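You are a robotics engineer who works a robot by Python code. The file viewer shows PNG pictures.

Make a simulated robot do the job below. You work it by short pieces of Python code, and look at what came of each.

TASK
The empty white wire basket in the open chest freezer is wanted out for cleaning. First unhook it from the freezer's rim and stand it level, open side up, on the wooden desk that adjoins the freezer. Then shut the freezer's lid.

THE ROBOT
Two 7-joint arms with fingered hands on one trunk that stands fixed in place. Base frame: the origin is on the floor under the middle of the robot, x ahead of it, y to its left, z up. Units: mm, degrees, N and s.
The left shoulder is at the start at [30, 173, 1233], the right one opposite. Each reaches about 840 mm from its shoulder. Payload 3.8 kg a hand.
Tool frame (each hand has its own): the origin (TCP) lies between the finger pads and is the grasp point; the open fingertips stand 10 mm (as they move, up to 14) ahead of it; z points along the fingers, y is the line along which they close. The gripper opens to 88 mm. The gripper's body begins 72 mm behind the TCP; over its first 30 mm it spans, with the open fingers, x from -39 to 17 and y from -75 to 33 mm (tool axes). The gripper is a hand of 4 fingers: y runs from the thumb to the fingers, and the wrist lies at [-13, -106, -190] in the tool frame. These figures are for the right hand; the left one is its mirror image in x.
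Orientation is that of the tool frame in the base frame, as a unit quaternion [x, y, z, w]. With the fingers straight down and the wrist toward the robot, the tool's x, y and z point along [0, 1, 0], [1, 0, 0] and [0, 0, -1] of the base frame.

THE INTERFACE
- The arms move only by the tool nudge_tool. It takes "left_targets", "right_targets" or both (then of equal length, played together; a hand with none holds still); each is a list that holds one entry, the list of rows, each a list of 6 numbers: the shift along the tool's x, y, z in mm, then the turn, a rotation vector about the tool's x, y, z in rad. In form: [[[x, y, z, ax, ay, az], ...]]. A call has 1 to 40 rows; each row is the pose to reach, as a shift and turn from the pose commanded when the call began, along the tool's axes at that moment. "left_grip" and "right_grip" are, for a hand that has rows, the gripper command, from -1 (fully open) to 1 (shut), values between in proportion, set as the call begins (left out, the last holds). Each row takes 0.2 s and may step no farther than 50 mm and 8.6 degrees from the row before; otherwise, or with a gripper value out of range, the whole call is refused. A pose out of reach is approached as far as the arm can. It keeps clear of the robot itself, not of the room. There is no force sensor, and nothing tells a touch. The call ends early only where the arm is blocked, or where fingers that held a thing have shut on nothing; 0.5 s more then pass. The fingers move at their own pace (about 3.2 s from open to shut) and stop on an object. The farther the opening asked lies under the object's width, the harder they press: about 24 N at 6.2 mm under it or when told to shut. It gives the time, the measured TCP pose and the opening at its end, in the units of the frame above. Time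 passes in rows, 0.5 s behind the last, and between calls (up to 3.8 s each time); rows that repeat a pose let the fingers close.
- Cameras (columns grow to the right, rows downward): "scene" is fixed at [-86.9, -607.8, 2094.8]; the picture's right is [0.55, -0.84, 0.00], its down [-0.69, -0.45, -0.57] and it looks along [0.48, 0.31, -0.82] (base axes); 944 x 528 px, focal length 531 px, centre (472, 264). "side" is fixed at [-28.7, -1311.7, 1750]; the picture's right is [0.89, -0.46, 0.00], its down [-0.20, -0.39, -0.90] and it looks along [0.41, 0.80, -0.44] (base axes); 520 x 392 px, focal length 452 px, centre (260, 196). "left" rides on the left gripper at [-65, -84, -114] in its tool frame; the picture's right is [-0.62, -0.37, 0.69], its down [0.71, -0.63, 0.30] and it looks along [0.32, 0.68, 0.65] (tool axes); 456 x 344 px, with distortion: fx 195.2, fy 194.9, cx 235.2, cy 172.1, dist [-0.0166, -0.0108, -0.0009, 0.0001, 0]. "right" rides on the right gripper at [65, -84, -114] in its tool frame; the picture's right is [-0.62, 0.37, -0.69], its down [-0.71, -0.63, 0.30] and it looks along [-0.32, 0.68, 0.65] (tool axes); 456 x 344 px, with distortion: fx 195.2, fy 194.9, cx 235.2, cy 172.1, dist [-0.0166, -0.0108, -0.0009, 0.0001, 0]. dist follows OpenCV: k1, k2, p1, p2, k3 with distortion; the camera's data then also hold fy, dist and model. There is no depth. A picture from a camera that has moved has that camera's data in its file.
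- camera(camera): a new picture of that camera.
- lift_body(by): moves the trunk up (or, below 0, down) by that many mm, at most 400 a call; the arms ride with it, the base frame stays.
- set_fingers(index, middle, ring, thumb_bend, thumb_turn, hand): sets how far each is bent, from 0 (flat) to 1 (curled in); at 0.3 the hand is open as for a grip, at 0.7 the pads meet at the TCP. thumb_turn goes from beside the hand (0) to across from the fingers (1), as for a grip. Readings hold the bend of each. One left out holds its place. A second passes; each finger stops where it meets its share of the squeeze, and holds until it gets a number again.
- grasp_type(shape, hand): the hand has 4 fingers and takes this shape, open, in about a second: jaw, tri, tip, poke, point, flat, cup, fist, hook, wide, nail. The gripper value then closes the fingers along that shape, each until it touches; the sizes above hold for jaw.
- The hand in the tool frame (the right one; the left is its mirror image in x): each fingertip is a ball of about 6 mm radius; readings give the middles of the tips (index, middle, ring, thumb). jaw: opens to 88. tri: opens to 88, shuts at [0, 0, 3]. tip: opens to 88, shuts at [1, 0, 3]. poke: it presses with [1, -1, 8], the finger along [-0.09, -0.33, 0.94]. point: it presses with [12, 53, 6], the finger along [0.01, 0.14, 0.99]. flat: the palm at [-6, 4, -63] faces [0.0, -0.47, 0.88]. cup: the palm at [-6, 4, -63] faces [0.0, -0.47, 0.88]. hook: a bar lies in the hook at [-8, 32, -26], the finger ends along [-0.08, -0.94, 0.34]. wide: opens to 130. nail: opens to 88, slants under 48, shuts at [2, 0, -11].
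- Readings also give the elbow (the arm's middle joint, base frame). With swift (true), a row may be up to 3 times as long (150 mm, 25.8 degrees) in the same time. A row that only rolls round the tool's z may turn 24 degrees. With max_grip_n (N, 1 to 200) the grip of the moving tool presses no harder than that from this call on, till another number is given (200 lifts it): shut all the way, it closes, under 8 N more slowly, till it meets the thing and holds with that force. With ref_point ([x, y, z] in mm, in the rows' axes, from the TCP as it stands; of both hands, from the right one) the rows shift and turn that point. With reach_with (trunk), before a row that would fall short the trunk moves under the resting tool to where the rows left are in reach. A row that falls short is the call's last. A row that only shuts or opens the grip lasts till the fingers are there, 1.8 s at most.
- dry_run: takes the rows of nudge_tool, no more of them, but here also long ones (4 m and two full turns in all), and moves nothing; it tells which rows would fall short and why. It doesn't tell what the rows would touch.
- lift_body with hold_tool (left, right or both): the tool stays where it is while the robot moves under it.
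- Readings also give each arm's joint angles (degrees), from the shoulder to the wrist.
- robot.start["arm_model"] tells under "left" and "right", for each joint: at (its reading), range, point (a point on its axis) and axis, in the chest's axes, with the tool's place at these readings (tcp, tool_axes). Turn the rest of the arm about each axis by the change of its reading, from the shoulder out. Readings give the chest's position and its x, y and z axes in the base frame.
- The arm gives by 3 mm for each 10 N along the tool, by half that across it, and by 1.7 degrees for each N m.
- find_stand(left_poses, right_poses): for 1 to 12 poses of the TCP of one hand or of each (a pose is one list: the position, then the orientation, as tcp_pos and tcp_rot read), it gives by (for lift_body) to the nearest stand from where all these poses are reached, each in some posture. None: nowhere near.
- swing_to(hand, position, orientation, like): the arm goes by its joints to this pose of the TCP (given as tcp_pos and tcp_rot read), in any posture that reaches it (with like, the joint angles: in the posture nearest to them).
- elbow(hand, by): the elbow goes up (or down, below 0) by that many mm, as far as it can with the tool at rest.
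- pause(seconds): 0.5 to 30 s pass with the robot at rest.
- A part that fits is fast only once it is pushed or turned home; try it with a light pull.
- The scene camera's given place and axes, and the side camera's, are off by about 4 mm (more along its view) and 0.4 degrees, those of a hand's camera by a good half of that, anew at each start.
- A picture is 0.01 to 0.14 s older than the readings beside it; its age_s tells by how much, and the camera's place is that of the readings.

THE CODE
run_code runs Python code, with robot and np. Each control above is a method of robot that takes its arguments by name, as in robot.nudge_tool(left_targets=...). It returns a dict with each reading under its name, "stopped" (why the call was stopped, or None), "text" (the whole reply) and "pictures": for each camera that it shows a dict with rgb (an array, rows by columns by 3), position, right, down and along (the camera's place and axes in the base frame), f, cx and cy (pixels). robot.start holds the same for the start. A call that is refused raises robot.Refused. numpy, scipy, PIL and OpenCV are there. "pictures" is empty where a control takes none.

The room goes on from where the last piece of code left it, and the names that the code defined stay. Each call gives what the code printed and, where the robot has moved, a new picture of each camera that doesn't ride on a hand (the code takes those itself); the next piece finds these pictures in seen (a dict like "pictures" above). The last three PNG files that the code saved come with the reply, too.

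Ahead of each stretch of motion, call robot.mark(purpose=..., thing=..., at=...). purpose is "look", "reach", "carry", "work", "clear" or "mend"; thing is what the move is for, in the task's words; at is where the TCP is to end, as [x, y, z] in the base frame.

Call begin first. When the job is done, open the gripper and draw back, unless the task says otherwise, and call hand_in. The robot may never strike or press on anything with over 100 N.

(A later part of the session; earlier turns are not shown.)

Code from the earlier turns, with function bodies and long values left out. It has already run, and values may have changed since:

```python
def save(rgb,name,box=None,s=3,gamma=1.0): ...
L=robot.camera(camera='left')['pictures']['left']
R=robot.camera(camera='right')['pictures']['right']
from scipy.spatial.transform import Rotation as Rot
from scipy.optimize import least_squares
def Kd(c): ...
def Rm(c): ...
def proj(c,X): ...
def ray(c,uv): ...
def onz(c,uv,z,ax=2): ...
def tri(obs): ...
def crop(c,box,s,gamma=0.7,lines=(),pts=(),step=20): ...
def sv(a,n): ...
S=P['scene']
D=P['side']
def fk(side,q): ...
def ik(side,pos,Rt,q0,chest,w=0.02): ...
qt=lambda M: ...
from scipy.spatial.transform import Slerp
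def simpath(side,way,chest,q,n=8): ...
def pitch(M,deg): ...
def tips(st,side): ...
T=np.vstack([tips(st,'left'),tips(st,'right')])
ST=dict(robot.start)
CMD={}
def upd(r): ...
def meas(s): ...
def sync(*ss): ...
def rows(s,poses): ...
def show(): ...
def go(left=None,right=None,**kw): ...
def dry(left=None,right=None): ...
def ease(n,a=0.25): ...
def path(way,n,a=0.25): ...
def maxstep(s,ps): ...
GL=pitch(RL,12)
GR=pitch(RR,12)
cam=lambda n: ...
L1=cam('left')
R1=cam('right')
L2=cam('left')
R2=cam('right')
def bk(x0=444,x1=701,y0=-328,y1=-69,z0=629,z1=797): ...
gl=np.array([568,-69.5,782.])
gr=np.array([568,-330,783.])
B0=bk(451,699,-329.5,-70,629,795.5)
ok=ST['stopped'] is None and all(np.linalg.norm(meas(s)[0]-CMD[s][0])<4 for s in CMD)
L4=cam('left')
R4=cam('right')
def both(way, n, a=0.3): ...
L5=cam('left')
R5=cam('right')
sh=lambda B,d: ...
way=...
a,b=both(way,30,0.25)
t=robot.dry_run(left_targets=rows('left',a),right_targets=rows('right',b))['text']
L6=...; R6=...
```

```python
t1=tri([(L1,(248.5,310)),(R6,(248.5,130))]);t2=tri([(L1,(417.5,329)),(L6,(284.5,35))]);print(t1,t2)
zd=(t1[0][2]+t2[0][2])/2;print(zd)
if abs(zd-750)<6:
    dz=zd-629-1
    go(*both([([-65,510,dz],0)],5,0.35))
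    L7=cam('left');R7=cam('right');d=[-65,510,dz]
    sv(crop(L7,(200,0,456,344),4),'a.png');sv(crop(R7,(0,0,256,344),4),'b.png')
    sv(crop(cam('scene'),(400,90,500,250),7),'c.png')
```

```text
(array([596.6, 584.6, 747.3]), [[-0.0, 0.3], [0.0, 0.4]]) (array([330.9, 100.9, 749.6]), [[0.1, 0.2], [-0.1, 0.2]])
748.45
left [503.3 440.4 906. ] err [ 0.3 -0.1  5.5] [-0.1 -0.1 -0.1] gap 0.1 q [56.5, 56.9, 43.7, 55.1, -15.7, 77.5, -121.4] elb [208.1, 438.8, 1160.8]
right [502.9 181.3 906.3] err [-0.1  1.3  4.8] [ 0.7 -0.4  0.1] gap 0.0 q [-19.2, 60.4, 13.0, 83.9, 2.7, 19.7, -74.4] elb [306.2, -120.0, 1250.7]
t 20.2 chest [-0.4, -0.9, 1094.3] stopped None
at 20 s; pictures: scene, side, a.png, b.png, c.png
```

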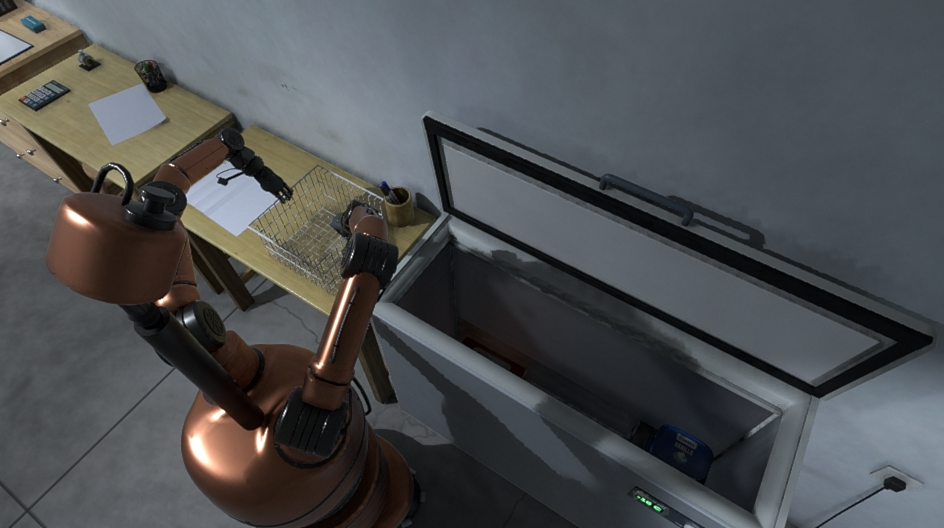

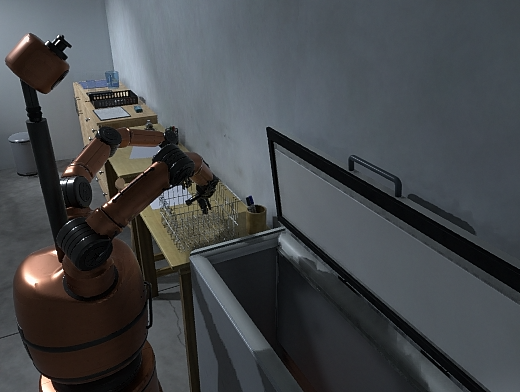

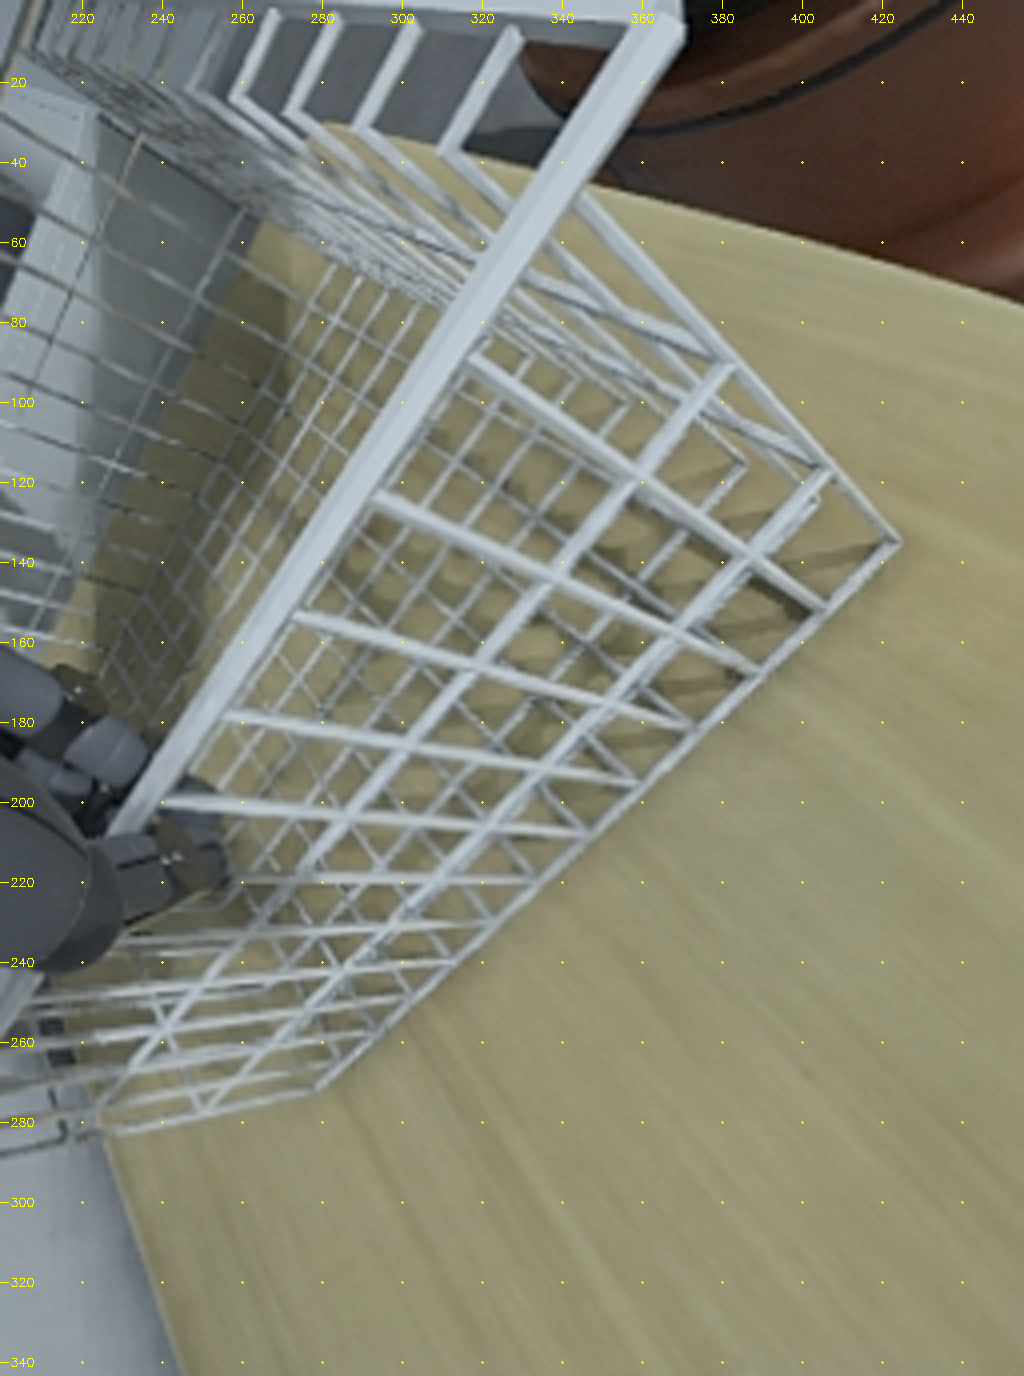

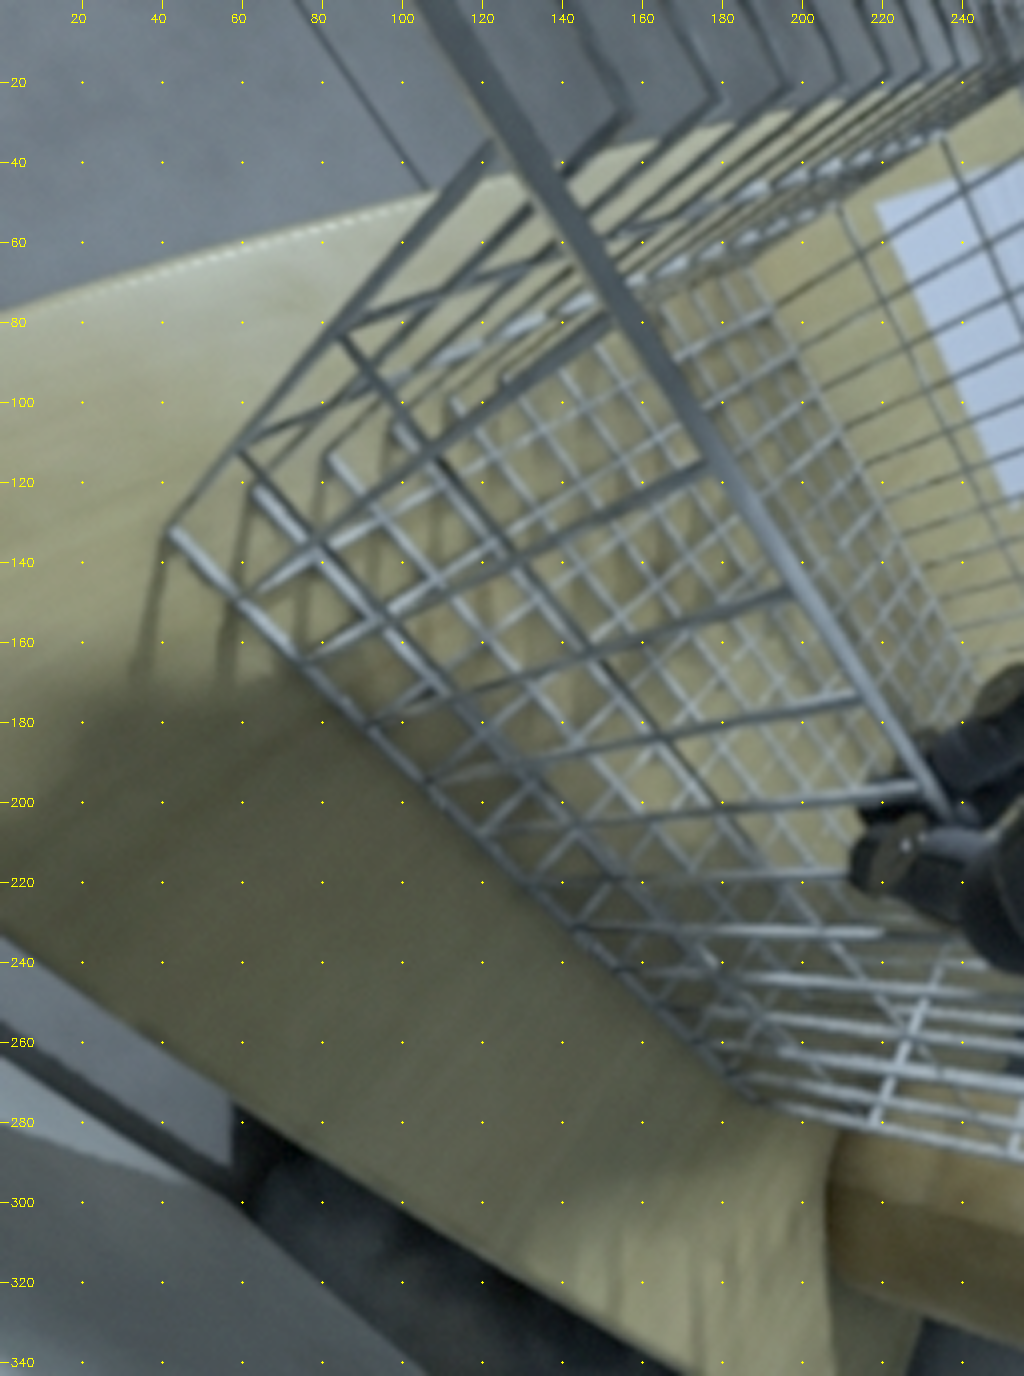

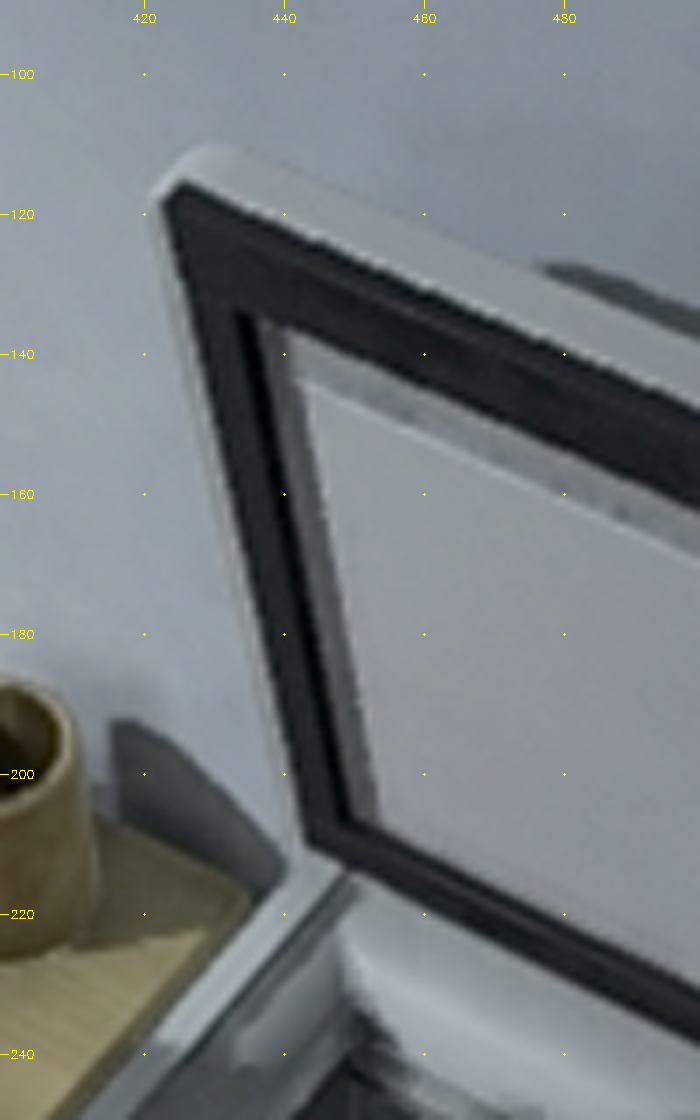

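```python
S7=seen['scene'];D7=seen['side']
sv(crop(R1,(0,0,456,344),3),'a.png')
sv(np.vstack([crop(S7,(585,160,705,235),9,step=10),crop(D7,(320,140,440,205),9,step=10)]),'b.png')
sv(np.hstack([crop(L6,(0,20,80,120),8,step=10),crop(R,(200,120,280,220),8,step=10)]),'c.png')
```

```text
at 20 s; pictures: a.png, b.png, c.png
```

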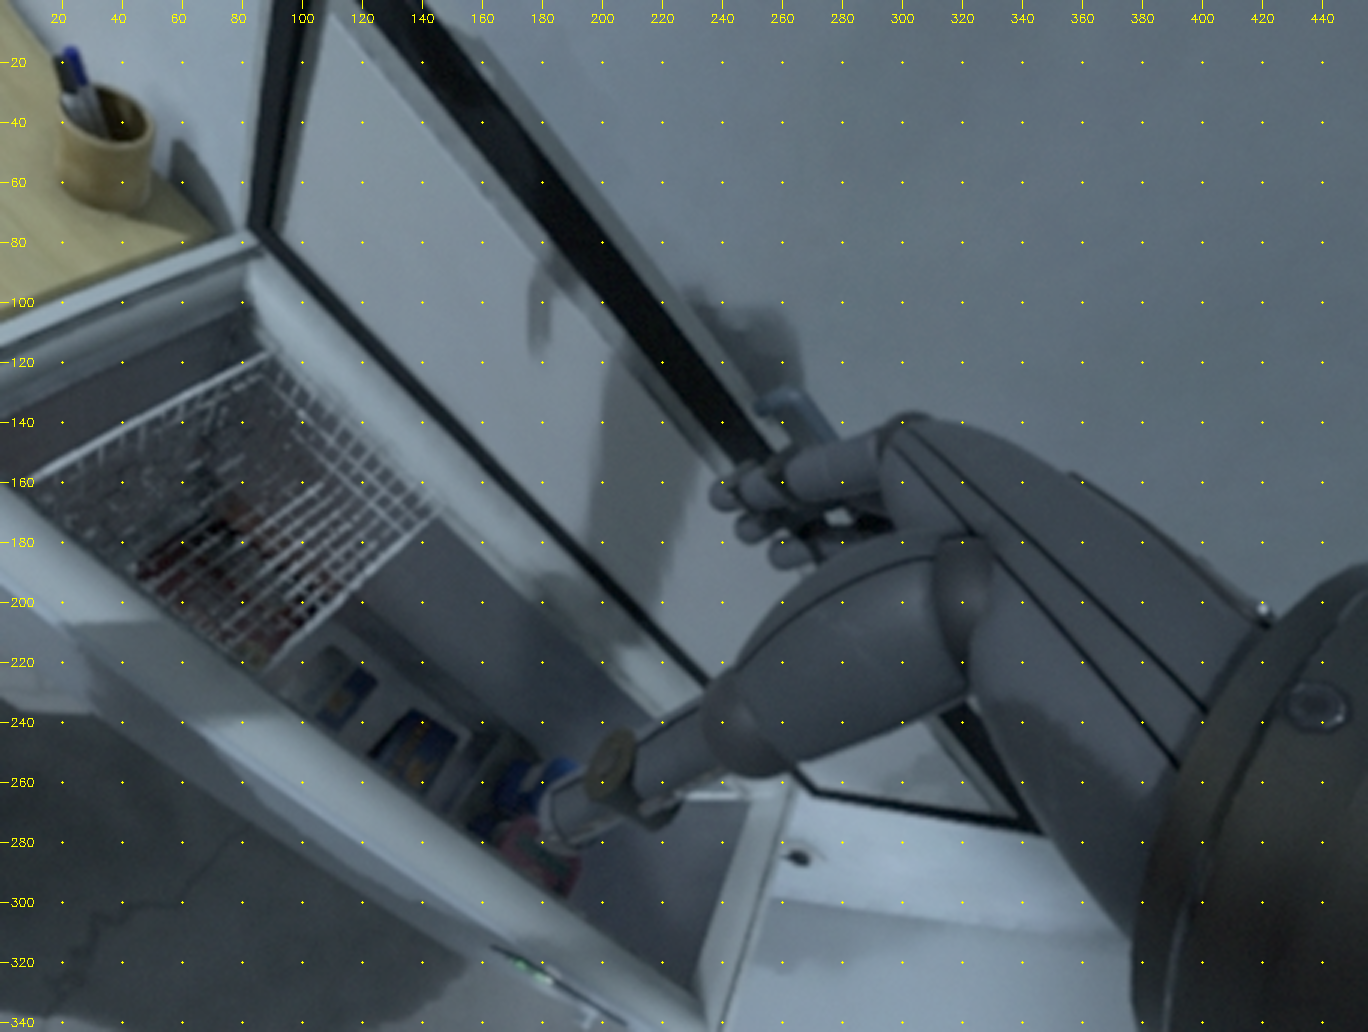

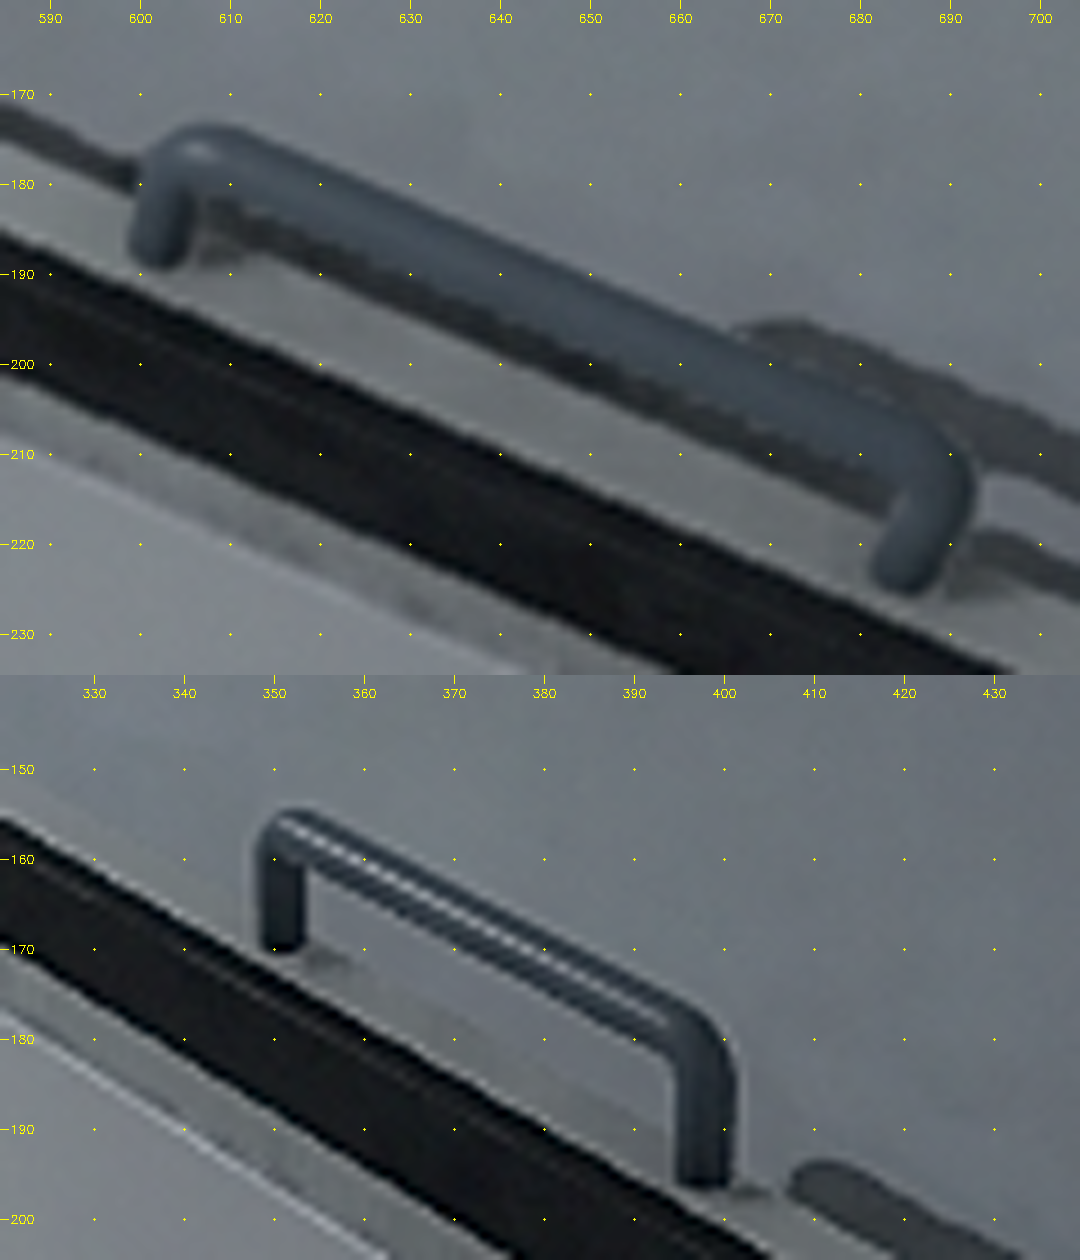

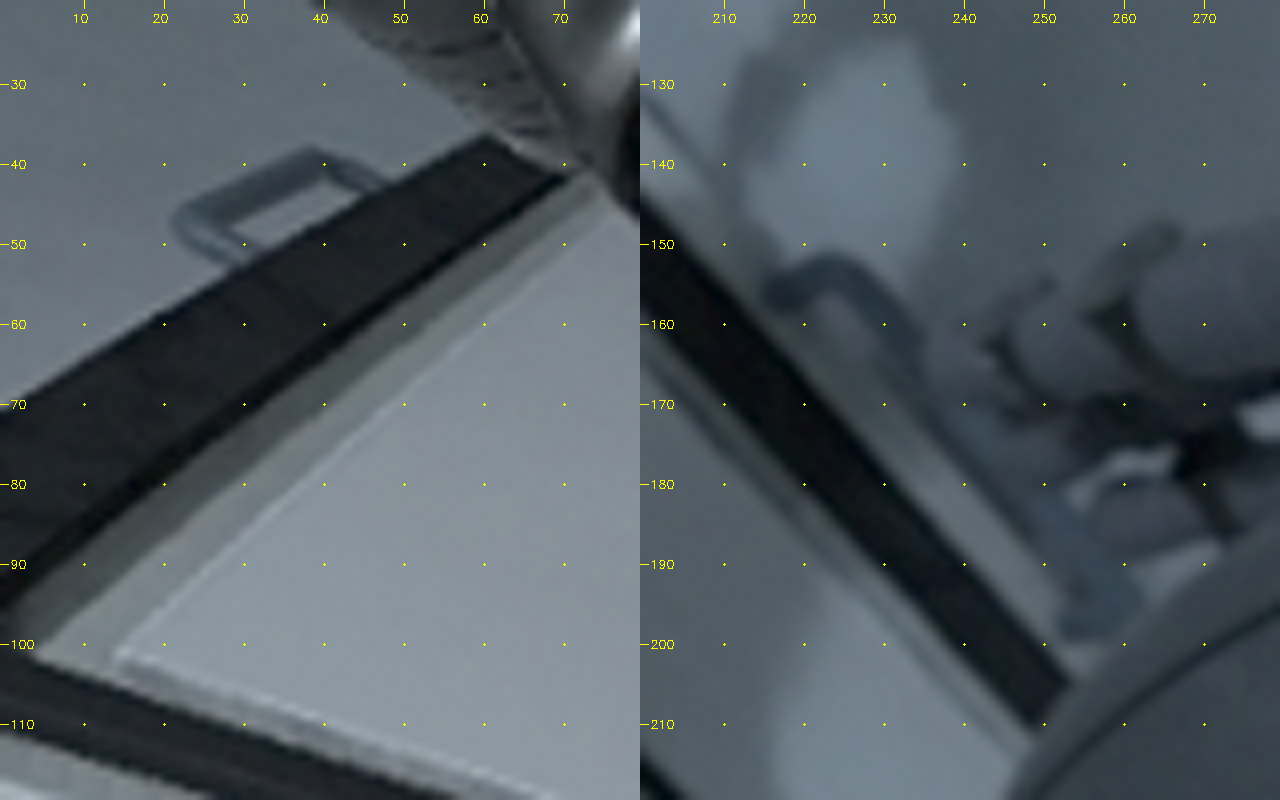

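```python
cams={'S':(S,0),'D':(D,1),'L':(L,2),'L1':(L1,2),'L2':(L2,2),'L6':(L6,2),'R':(R,3),'R1':(R1,3),'R2':(R2,3),'R6':(R6,3)}
obs={
'bfl':{'S':(463,250.3),'L':(365,186.5),'R':(80,136),'D':(281,253.5),'L1':(354.5,176),'L2':(240,280.5)},
'bfr':{'S':(537.5,289.5),'L':(427.8,133.3),'R':(131,182.3),'D':(319,292.5),'L1':(426.5,113)},
'bfrb':{'S':(532.7,318),'L':(429,151),'D':(316.7,331),'L1':(428,137),'R2':(157,268)},
'hnl':{'L2':(410,100.5),'R2':(211,42)},'hnr':{'L2':(258,43),'R2':(50,99)},
'gtl':{'L':(280.5,165),'R':(80.5,14.5),'D':(266.3,128),'S':(422.7,119),'L1':(237,139.5)},
'gbl':{'L':(332,191.5),'R':(76,99),'D':(277.5,219.5),'S':(443,209.5),'L1':(315,181.5),'R1':(82,75)},
'gbr':{'S':(818,397),'R1':(270,264.5)},
'gtr':{'S':(932,341),'L6':(60.5,36),'R':(317,277)},
'pen':{'L':(290.5,231),'R':(21.5,49.5),'D':(250,196.5),'S':(383.5,183),'L1':(270,227),'R1':(23,17)},
'dfr':{'L':(420,317.5),'D':(171.5,266.5),'L1':(417.5,329),'L6':(284.5,35)},
'pap':{'L':(269,305.5),'D':(194.5,200.7),'S':(284.5,196),'L1':(248.5,310),'R6':(248.5,130)},
'rbl':{'S':(449.5,214),'D':(284,228.7),'L':(333,192.5),'R':(79,103),'L1':(317.5,182),'R1':(86,83)},
'rfl':{'D':(189.5,254),'L':(429,289),'L1':(427.5,295.5)},
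'hL':{'S':(602,186.5),'D':(351,169.3),'R':(217,156.3),'R1':(253,135)},
'hR':{'S':(685,222.3),'D':(397.7,195.3),'R':(254,197.5)},
}
known=[('S',T[0],(378.3,57.7)),('S',T[3],(340.7,84.5)),('S',T[4],(544,157.2)),('S',T[5],(534.8,155.7)),('S',T[7],(494,195)),('D',T[3],(202.3,64.3)),('D',T[7],(212.3,72)),
('L',T[0],(229,166.7)),('L',T[1],(220.6,177.3)),('L',T[2],(209.7,185.5))]
def adj(c,v):
    c=dict(c);M=Rot.from_rotvec(np.radians(v[:3])).as_matrix()@Rm(c)
    c['position']=c['position']+v[3:]@Rm(c);c['right'],c['down'],c['along']=M;return c
names=list(obs);X0=np.array([tri([(cams[k][0],uv) for k,uv in obs[n].items()])[0] for n in names])
sig=np.array([[.4]*3+[4,4,6]]*2+[[.25]*3+[2.2]*3]*2)
def res(x):
    V=x[:24].reshape(4,6);X=x[24:].reshape(-1,3);cc={k:adj(c,V[i]) for k,(c,i) in cams.items()}
    r=[(V/sig).ravel()]
    for n,p in zip(names,X):
        for k,uv in obs[n].items(): r.append((proj(cc[k],p)[0]-uv)/0.7)
    for k,p,uv in known: r.append((proj(cc[k],p)[0]-uv)/0.8)
    return np.concatenate(r)
s=least_squares(res,np.r_[np.zeros(24),X0.ravel()],loss='soft_l1');V=s.x[:24].reshape(4,6);X=dict(zip(names,s.x[24:].reshape(-1,3)))
print(V.round(2),np.sqrt(np.mean(s.fun**2)))
for n in names: print(n,X[n].round(1))
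cc={k:adj(c,V[i]) for k,(c,i) in cams.items()}
def barfit(ob):
    A=[];b=[]
    for c,uv in ob:
        r=ray(c,uv);n=np.array([r[2],-r[0]]);n/=np.linalg.norm(n);A.append(n);b.append(n@c['position'][[0,2]])
    x=np.linalg.lstsq(np.array(A),np.array(b),rcond=None)[0];return x.round(1),(np.array(A)@x-b).round(1)
barobs=[(cc['S'],(620,181.5)),(cc['S'],(660,198.6)),(cc['D'],(360,161)),(cc['D'],(385,174)),(cc['R'],(230,158)),(cc['R1'],(270,140)),(cc['L6'],(30,44))]
print(barfit(barobs))
```

```text
[[ 0.09 -0.19 -0.39  3.18 -1.9  -1.1 ]
 [-0.01 -0.1  -0.14  1.74 -2.    3.35]
 [-0.2  -0.22 -0.8  -1.23 -0.32 -1.82]
 [-0.17 -0.07 -0.17  0.61  2.13  1.07]] 2.4741872031150933
bfl [703.9 -71.4 798.6]
bfr [ 700.1 -328.8  797.2]
bfrb [ 701.6 -329.5  631.1]
hnl [434.3 -68.5 795. ]
hnr [ 432.1 -329.8  792.8]
gtl [ 689.3   19.4 1274.3]
gbl [737.6  18.4 896.3]
gbr [  745.4 -1052.1   880.8]
gtr [  692.5 -1054.5  1267.5]
pen [725.7 232.7 901.3]
dfr [328.  107.8 750.2]
pap [597.8 585.6 749.6]
rbl [761.5  16.2 847.2]
rfl [380.3  24.5 840.4]
hL [ 709.3 -424.2 1276.3]
hR [ 708.2 -604.3 1277.2]
(array([ 701.4, 1315.8]), array([ 0.9,  0.7, -0. , -0. ,  2.4, -4.1,  1. ]))
at 20 s; pictures: none, as the robot has not moved
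```

```python
RD=np.array([[0,1,0],[1,0,0],[0,0,-1.]]).T
H=np.array([781,0,883.]);BAR=np.array([701.,-490,1316.])
def arcpose(th,phi,deep=4):
    h=H.copy();h[1]=BAR[1]
    p=h+Rot.from_rotvec([0,-np.radians(th),0]).apply(BAR-h);M=pitch(RD,phi)
    return (p+deep*M[:,2]).round(1),M
for f0,f1 in ((30,75),(30,90),(35,70)):
    ps=[arcpose(83*s,f0+(f1-f0)*s) for s in np.linspace(0,1,5)]
    print(f0,f1,robot.find_stand(right_poses=[p.tolist()+qt(M) for p,M in ps])['text'])
for dz in (140,220):
  for f0,f1 in ((30,75),(30,90)):
    print(dz,f0,f1)
    ps=[arcpose(0,f0,-70)]+[arcpose(83*s,f0+(f1-f0)*s) for s in np.linspace(0,1,5)]
    simpath('right',ps,np.array([0,0,1094+dz]),np.array(ST['right_joint angles']))
```

```text
30 75 by: None
30 90 by: None
35 70 by: 200.0
140 30 75
right [ 666.  -490.  1376.6] [ 30.  38.  11.  35.  15.  41. -44.] 0.0 elbow [ 229. -355. 1415.]
right [ 703.  -490.  1312.5] [ 30.  48.  12.  30.  15.  38. -47.] 0.0 elbow [ 260. -356. 1371.]
right [ 555.4 -490.  1256.6] [ 92.  43.  80.  96.  25.   1. -89.] 0.0 elbow [  57. -465. 1374.]
right [ 437.3 -490.  1151.9] [ 116.   80.   95.  117.    6.   -2. -105.] 0.0 elbow [ -76. -477. 1189.]
right [ 364.1 -490.  1012. ] [ 127.  111.   88.  109.   -6.   23. -122.] 0.0 elbow [-123. -377. 1034.]
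right [ 345.3 -490.   855.3] [ 115.  118.   74.   68.   19.   63. -154.] 0.0 elbow [ -56. -371.  992.]
140 30 90
right [ 666.  -490.  1376.6] [ 30.  38.  11.  35.  15.  41. -44.] 0.0 elbow [ 229. -355. 1415.]
right [ 703.  -490.  1312.5] [ 30.  48.  12.  30.  15.  38. -47.] 0.0 elbow [ 260. -356. 1371.]
right [ 555.6 -490.  1256.7] [ 94.  49.  85.  97.  21.  -2. -90.] 0.0 elbow [  49. -478. 1345.]
right [ 437.6 -490.  1152.3] [ 115.   90.   97.  116.   -0.    1. -107.] 0.0 elbow [ -76. -462. 1132.]
right [ 364.4 -490.  1012.8] [ 125.  118.   89.  102.    2.   35. -134.] 0.0 elbow [-105. -359. 1005.]
right [ 345.5 -490.   856.4] [ 100.  118.   66.   46.   38.   90. -160.] 0.0 elbow [  14. -379.  984.]
220 30 75
right [ 666.  -490.  1376.6] [ 40.  37.  22.  55.  17.  26. -55.] 0.0 elbow [ 207. -378. 1493.]
right [ 703.  -490.  1312.5] [ 38.  48.  23.  47.  17.  24. -58.] 0.0 elbow [ 243. -381. 1443.]
right [ 555.4 -490.  1256.6] [ 92.  56.  80.  98.   9.  -4. -86.] 0.0 elbow [  56. -489. 1384.]
right [ 437.3 -490.  1151.9] [ 115.   91.   89.  113.  -10.    2. -101.] 0.0 elbow [ -74. -459. 1201.]
right [ 364.1 -490.  1012. ] [ 125.  118.   85.   96.   -6.   33. -130.] 0.0 elbow [-102. -358. 1083.]
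right [ 345.3 -490.   855.3] [  91.  118.   49.   29.   52.   90. -159.] 0.1 elbow [  52. -372. 1059.]
220 30 90
right [ 666.  -490.  1376.6] [ 40.  37.  22.  55.  17.  26. -55.] 0.0 elbow [ 207. -378. 1493.]
right [ 703.  -490.  1312.5] [ 38.  48.  23.  47.  17.  24. -58.] 0.0 elbow [ 243. -381. 1443.]
right [ 555.6 -490.  1256.7] [ 93.  62.  84.  99.   5.  -5. -88.] 0.0 elbow [  49. -495. 1354.]
right [ 437.6 -490.  1152.3] [ 115.  102.   93.  110.  -14.    8. -105.] 0.0 elbow [ -71. -433. 1148.]
right [ 364.4 -490.  1012.8] [ 121.  118.   81.   87.   12.   47. -147.] 0.0 elbow [ -84. -364. 1078.]
right [ 345.5 -490.   856.4] [  76.  118.    0.   22.  113.  112. -159.] 35.2 elbow [  93. -355. 1053.]
at 20 s; pictures: scene, side
```

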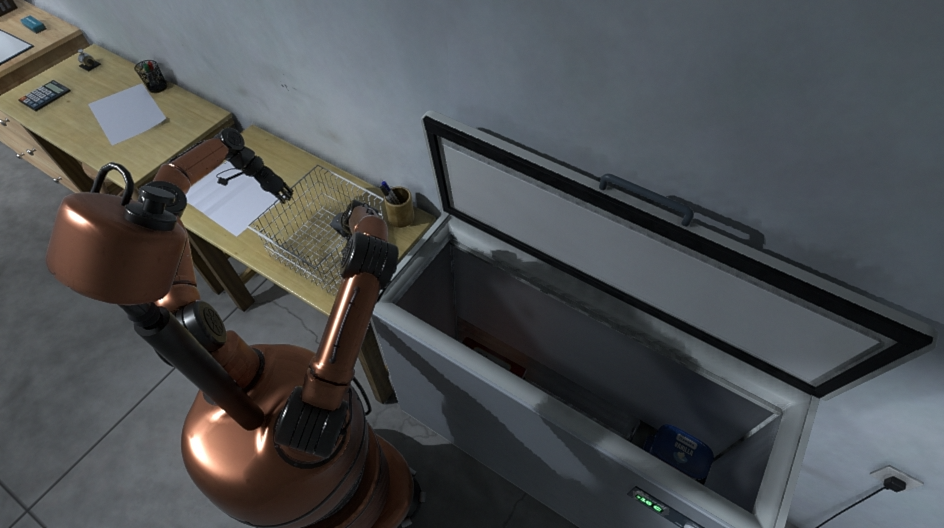

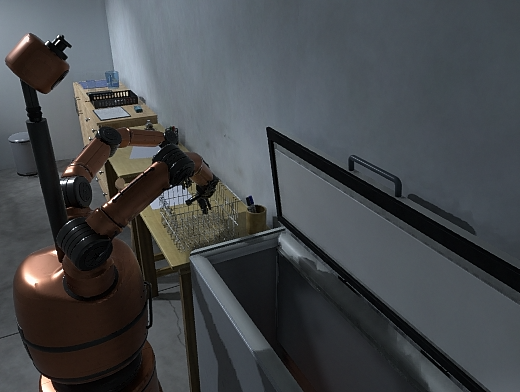

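```python
robot.mark(purpose='clear',thing='white wire basket',at=[503,440,1051])
go([CMD['left']],[CMD['right']],left_grip=-0.15,right_grip=-0.15)
if min(ST['left_finger_gap'],ST['right_finger_gap'])>30:
    r=robot.lift_body(by=150);upd(r)
    for s_ in CMD: CMD[s_]=(CMD[s_][0]+[0,0,150],CMD[s_][1])
    show()
    pre=arcpose(0,30,-60)
    mid=Slerp([0,1],Rot.from_matrix([CMD['right'][1],pre[1]]))
    way=[CMD['right'],([510,-40,1190],mid(.3).as_matrix()),([575,-340,1360],mid(.75).as_matrix()),pre]
    aR=path(way,24);print(maxstep('right',aR))
    for f1 in (60,70):
        dry(None,aR+[arcpose(83*s,30+(f1-30)*s) for s in np.linspace(0,1,12)])
    simpath('right',way[1:]+[arcpose(83*s,30+32*s) for s in np.linspace(0,1,5)],np.array(ST['chest position']),np.array(ST['right_joint angles']))
```

```text
left [503.8 440.7 899.3] err [ 0.8  0.2 -1.2] [-0.1  0.4 -0. ] gap 50.1 q [56.5, 57.4, 43.5, 55.2, -16.0, 77.0, -121.3] elb [206.0, 438.9, 1158.1]
right [502.5 180.5 899.6] err [-0.5  0.5 -1.9] [ 0.2  0.1 -0.1] gap 50.5 q [-19.0, 61.0, 12.8, 83.8, 2.6, 19.7, -74.4] elb [310.5, -121.5, 1246.3]
t 21.8 chest [0.6, 0.1, 1094.1] stopped None
left [ 503.7  440.3 1049.7] err [ 0.7 -0.2 -0.8] [-0.1  0.4 -0. ] gap 50.1 q [57.2, 57.8, 45.4, 55.4, -17.6, 77.2, -120.5] elb [206.8, 439.9, 1305.9]
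right [ 502.4  180.4 1048.3] err [-0.6  0.4 -3.2] [ 0.3  0.1 -0.2] gap 50.5 q [-19.9, 60.8, 11.4, 83.9, 6.0, 19.7, -77.0] elb [306.4, -114.4, 1400.3]
t 24.2 chest [1.3, 0.8, 1243.5] stopped None
(np.float64(46.8), np.float64(5.5))
every row is in reach
right fingertips at the last pose, as now bent (base frame): [[365.0, -485.0, 879.0], [364.0, -500.0, 879.0], [361.0, -513.0, 880.0], [331.0, -490.0, 825.0]]
every row is in reach
right fingertips at the last pose, as now bent (base frame): [[360.0, -485.0, 883.0], [359.0, -500.0, 882.0], [356.0, -513.0, 883.0], [337.0, -490.0, 823.0]]
right [510, -40, 1190] [ 13.  25.  26. 112.  16.  13. -81.] 0.0 elbow [ 196. -287. 1498.]
right [575, -340, 1360] [ 39.  13.  24.  85.  30.  32. -73.] 0.0 elbow [ 120. -328. 1514.]
right [ 671. -490. 1368.] [ 30.  38.   8.  39.  20.  38. -48.] 0.0 elbow [ 230. -354. 1424.]
right [ 703.  -490.  1312.5] [ 30.  47.   9.  34.  20.  35. -50.] 0.0 elbow [ 257. -357. 1385.]
right [ 555.2 -490.  1256.4] [ 90.  39.  75.  95.  34.   3. -95.] 0.0 elbow [  65. -454. 1401.]
right [ 437.  -490.  1151.5] [ 116.   72.   92.  117.   17.   -3. -110.] 0.0 elbow [ -70. -481. 1240.]
right [ 363.8 -490.  1011.5] [ 127.  100.   83.  112.    3.   15. -125.] 0.0 elbow [-131. -411. 1095.]
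right [ 345.  -490.   854.5] [ 121.  118.   77.   79.    4.   45. -144.] 0.0 elbow [ -85. -361. 1006.]
at 24 s; pictures: scene, side
```

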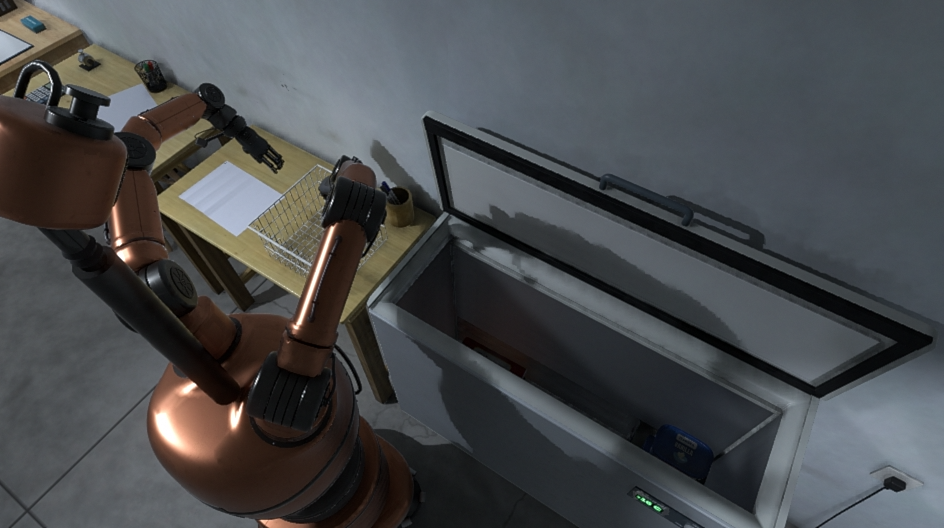

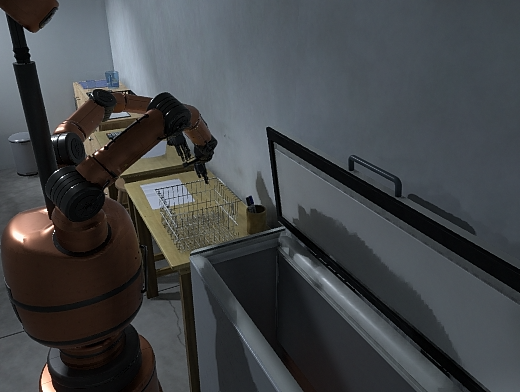

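```python
L8=cam('left');R8=cam('right')
robot.mark(purpose='reach',thing="freezer's lid handle",at=arcpose(0,30)[0].tolist())
go(None,aR)
R9=cam('right')
def hl(x=701,z=1316): return [[[709,-424,1276],[x,-424,z],[x,-604,z],[709,-604,1276]]]
sv(crop(R9,(0,0,456,344),3,lines=hl()),'a.png')
TT=tips(ST,'right')
sv(np.vstack([crop(adj(cam('scene'),V[0]),(585,135,705,235),7,step=10,pts=TT,lines=hl()),crop(adj(cam('side'),V[1]),(310,115,430,205),7,step=10,pts=TT,lines=hl())]),'b.png')
```

```text
left [ 505.   440.  1049.7] err [ 2.  -0.5 -0.8] [-0.1  0.4 -0. ] gap 50.1 q [57.1, 57.8, 45.4, 55.2, -17.6, 77.3, -120.5] elb [208.1, 437.8, 1307.7]
right [ 672.4 -489.6 1365.8] err [ 1.4  0.4 -2.2] [-0.   0.   0.2] gap 50.5 q [31.1, 38.5, 11.6, 38.8, 16.6, 38.0, -46.9] elb [227.8, -359.2, 1423.8]
t 29.6 chest [1.0, 0.5, 1243.7] stopped None
at 30 s; pictures: scene, side, a.png, b.png
```

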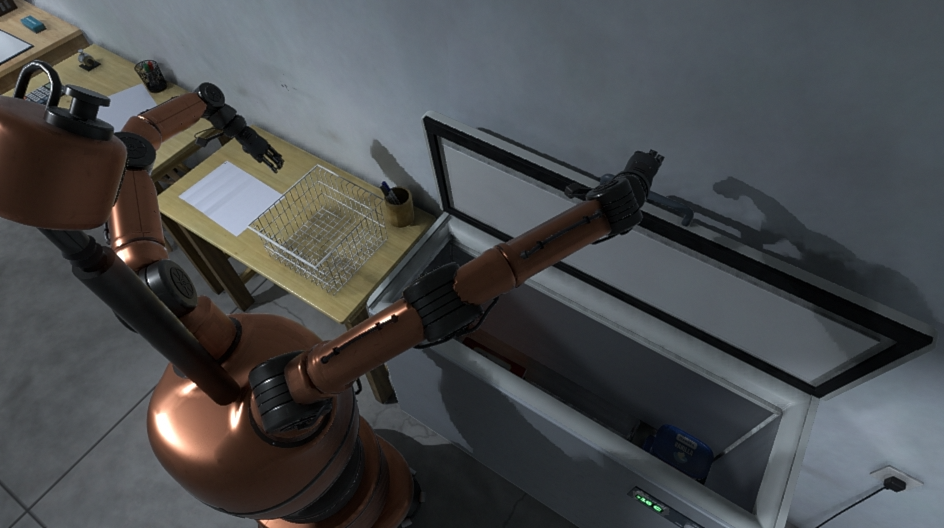

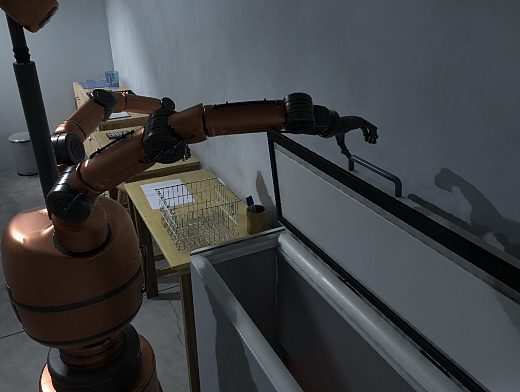

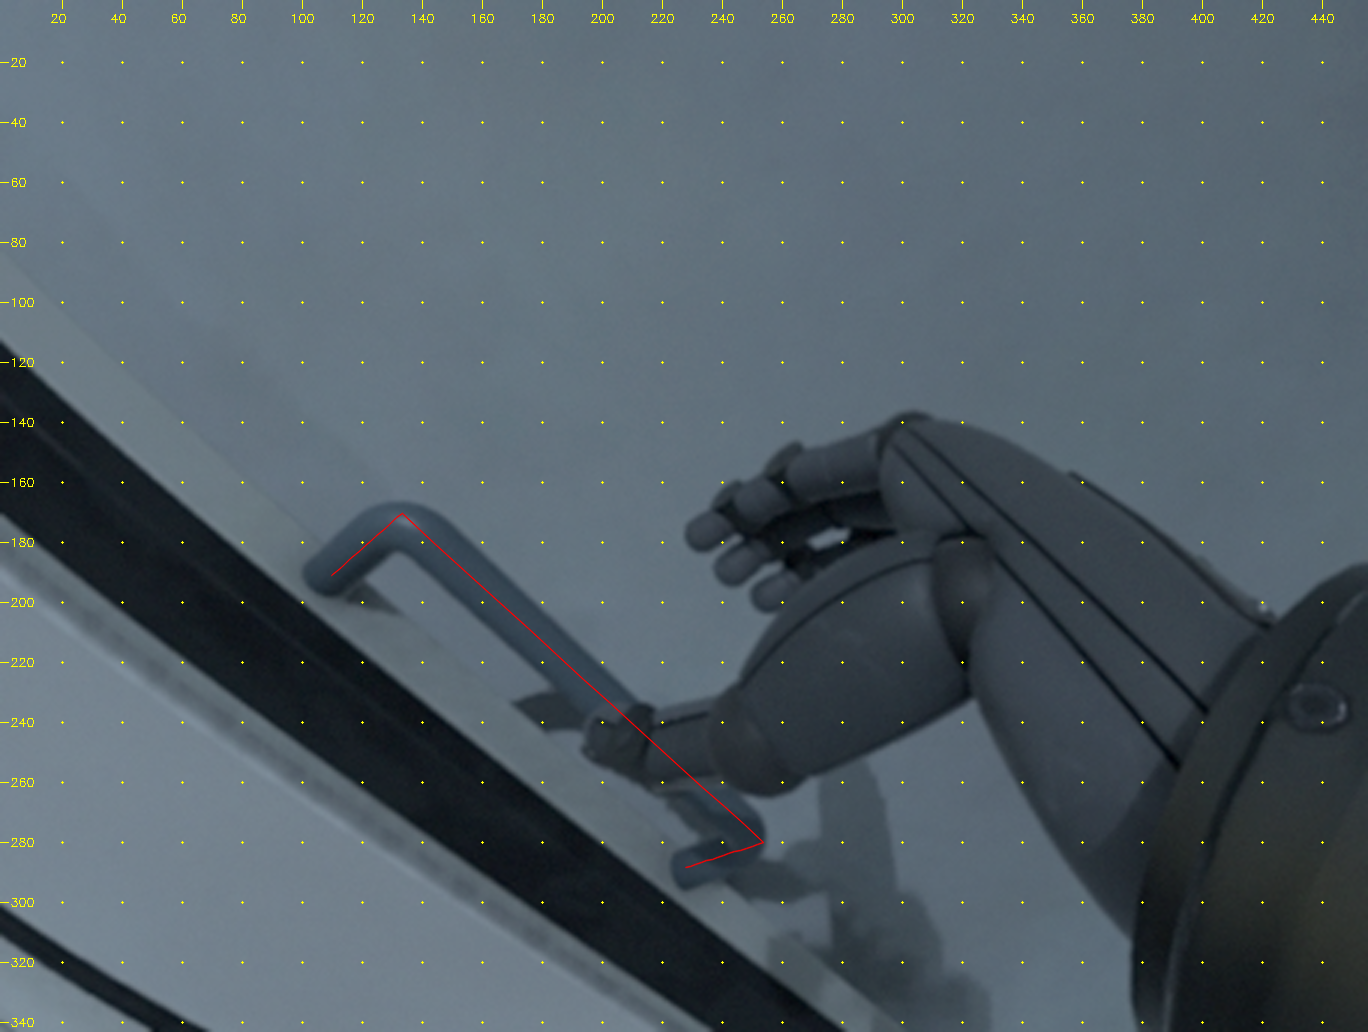

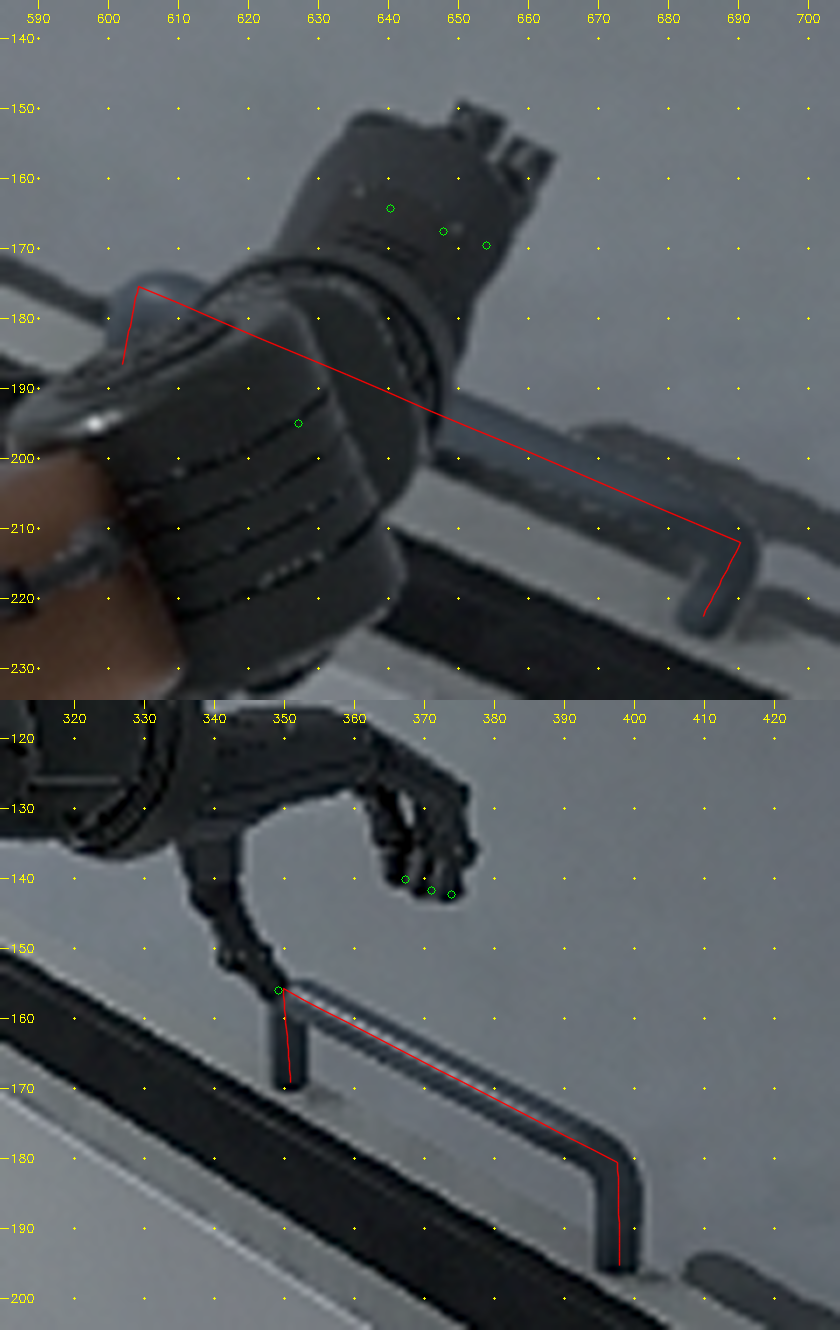

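```python
BAR=np.array([701.,-490,1316.5]);DEEP=7
g=arcpose(0,30,DEEP)
robot.mark(purpose='reach',thing="freezer's lid handle",at=g[0].tolist())
go(None,path([CMD['right'],g],5,0.35))
if ST['stopped'] is None and np.linalg.norm(meas('right')[0]-g[0])<5:
    go(None,[CMD['right']],right_grip=1)
print(ST['right_fingertips'],ST['right_bend'])
R10=cam('right');sv(crop(R10,(80,80,380,344),4,lines=hl()),'a.png')
sv(crop(adj(cam('side'),V[1]),(310,115,430,205),8,step=10,pts=tips(ST,'right'),lines=hl()),'b.png')
arc=[arcpose(83*s,30+36*s,DEEP) for s in ease(30)]
dry(None,arc)
```

```text
left [ 505.1  440.  1049.7] err [ 2.1 -0.5 -0.8] [-0.1  0.4 -0. ] gap 50.1 q [57.1, 57.8, 45.3, 55.2, -17.6, 77.3, -120.5] elb [208.1, 437.8, 1307.7]
right [ 704.  -490.  1307.5] err [-0.5  0.  -2.9] [-0.   0.   0.2] gap 50.5 q [31.0, 47.0, 12.7, 33.9, 16.9, 34.8, -49.6] elb [257.7, -358.3, 1382.4]
t 31.0 chest [1.1, 0.5, 1243.7] stopped None
left [ 506.1  440.2 1049.9] err [ 3.1 -0.3 -0.5] [-0.   0.4 -0. ] gap 50.1 q [57.1, 57.8, 45.4, 55.2, -17.6, 77.3, -120.5] elb [206.0, 437.9, 1306.1]
right [ 704.9 -487.8 1305.4] err [ 0.4  2.2 -5. ] [-0.   0.1  0.5] gap 9.6 q [31.0, 47.3, 12.8, 33.9, 16.9, 34.8, -49.9] elb [257.0, -359.5, 1380.0]
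t 34.0 chest [1.8, 0.4, 1243.5] stopped None
[[3.5, 10.5, 2.7], [-8.6, 12.3, 3.1], [-22.8, 13.6, 1.0], [0.5, -6.0, 0.9]] [0.66, 0.66, 0.64, 0.68, 1.0]
every row is in reach
right fingertips at the last pose, as now bent (base frame): [[355.0, -487.0, 862.0], [356.0, -499.0, 862.0], [354.0, -513.0, 865.0], [346.0, -490.0, 847.0]]
at 34 s; pictures: scene, side, a.png, b.png
```

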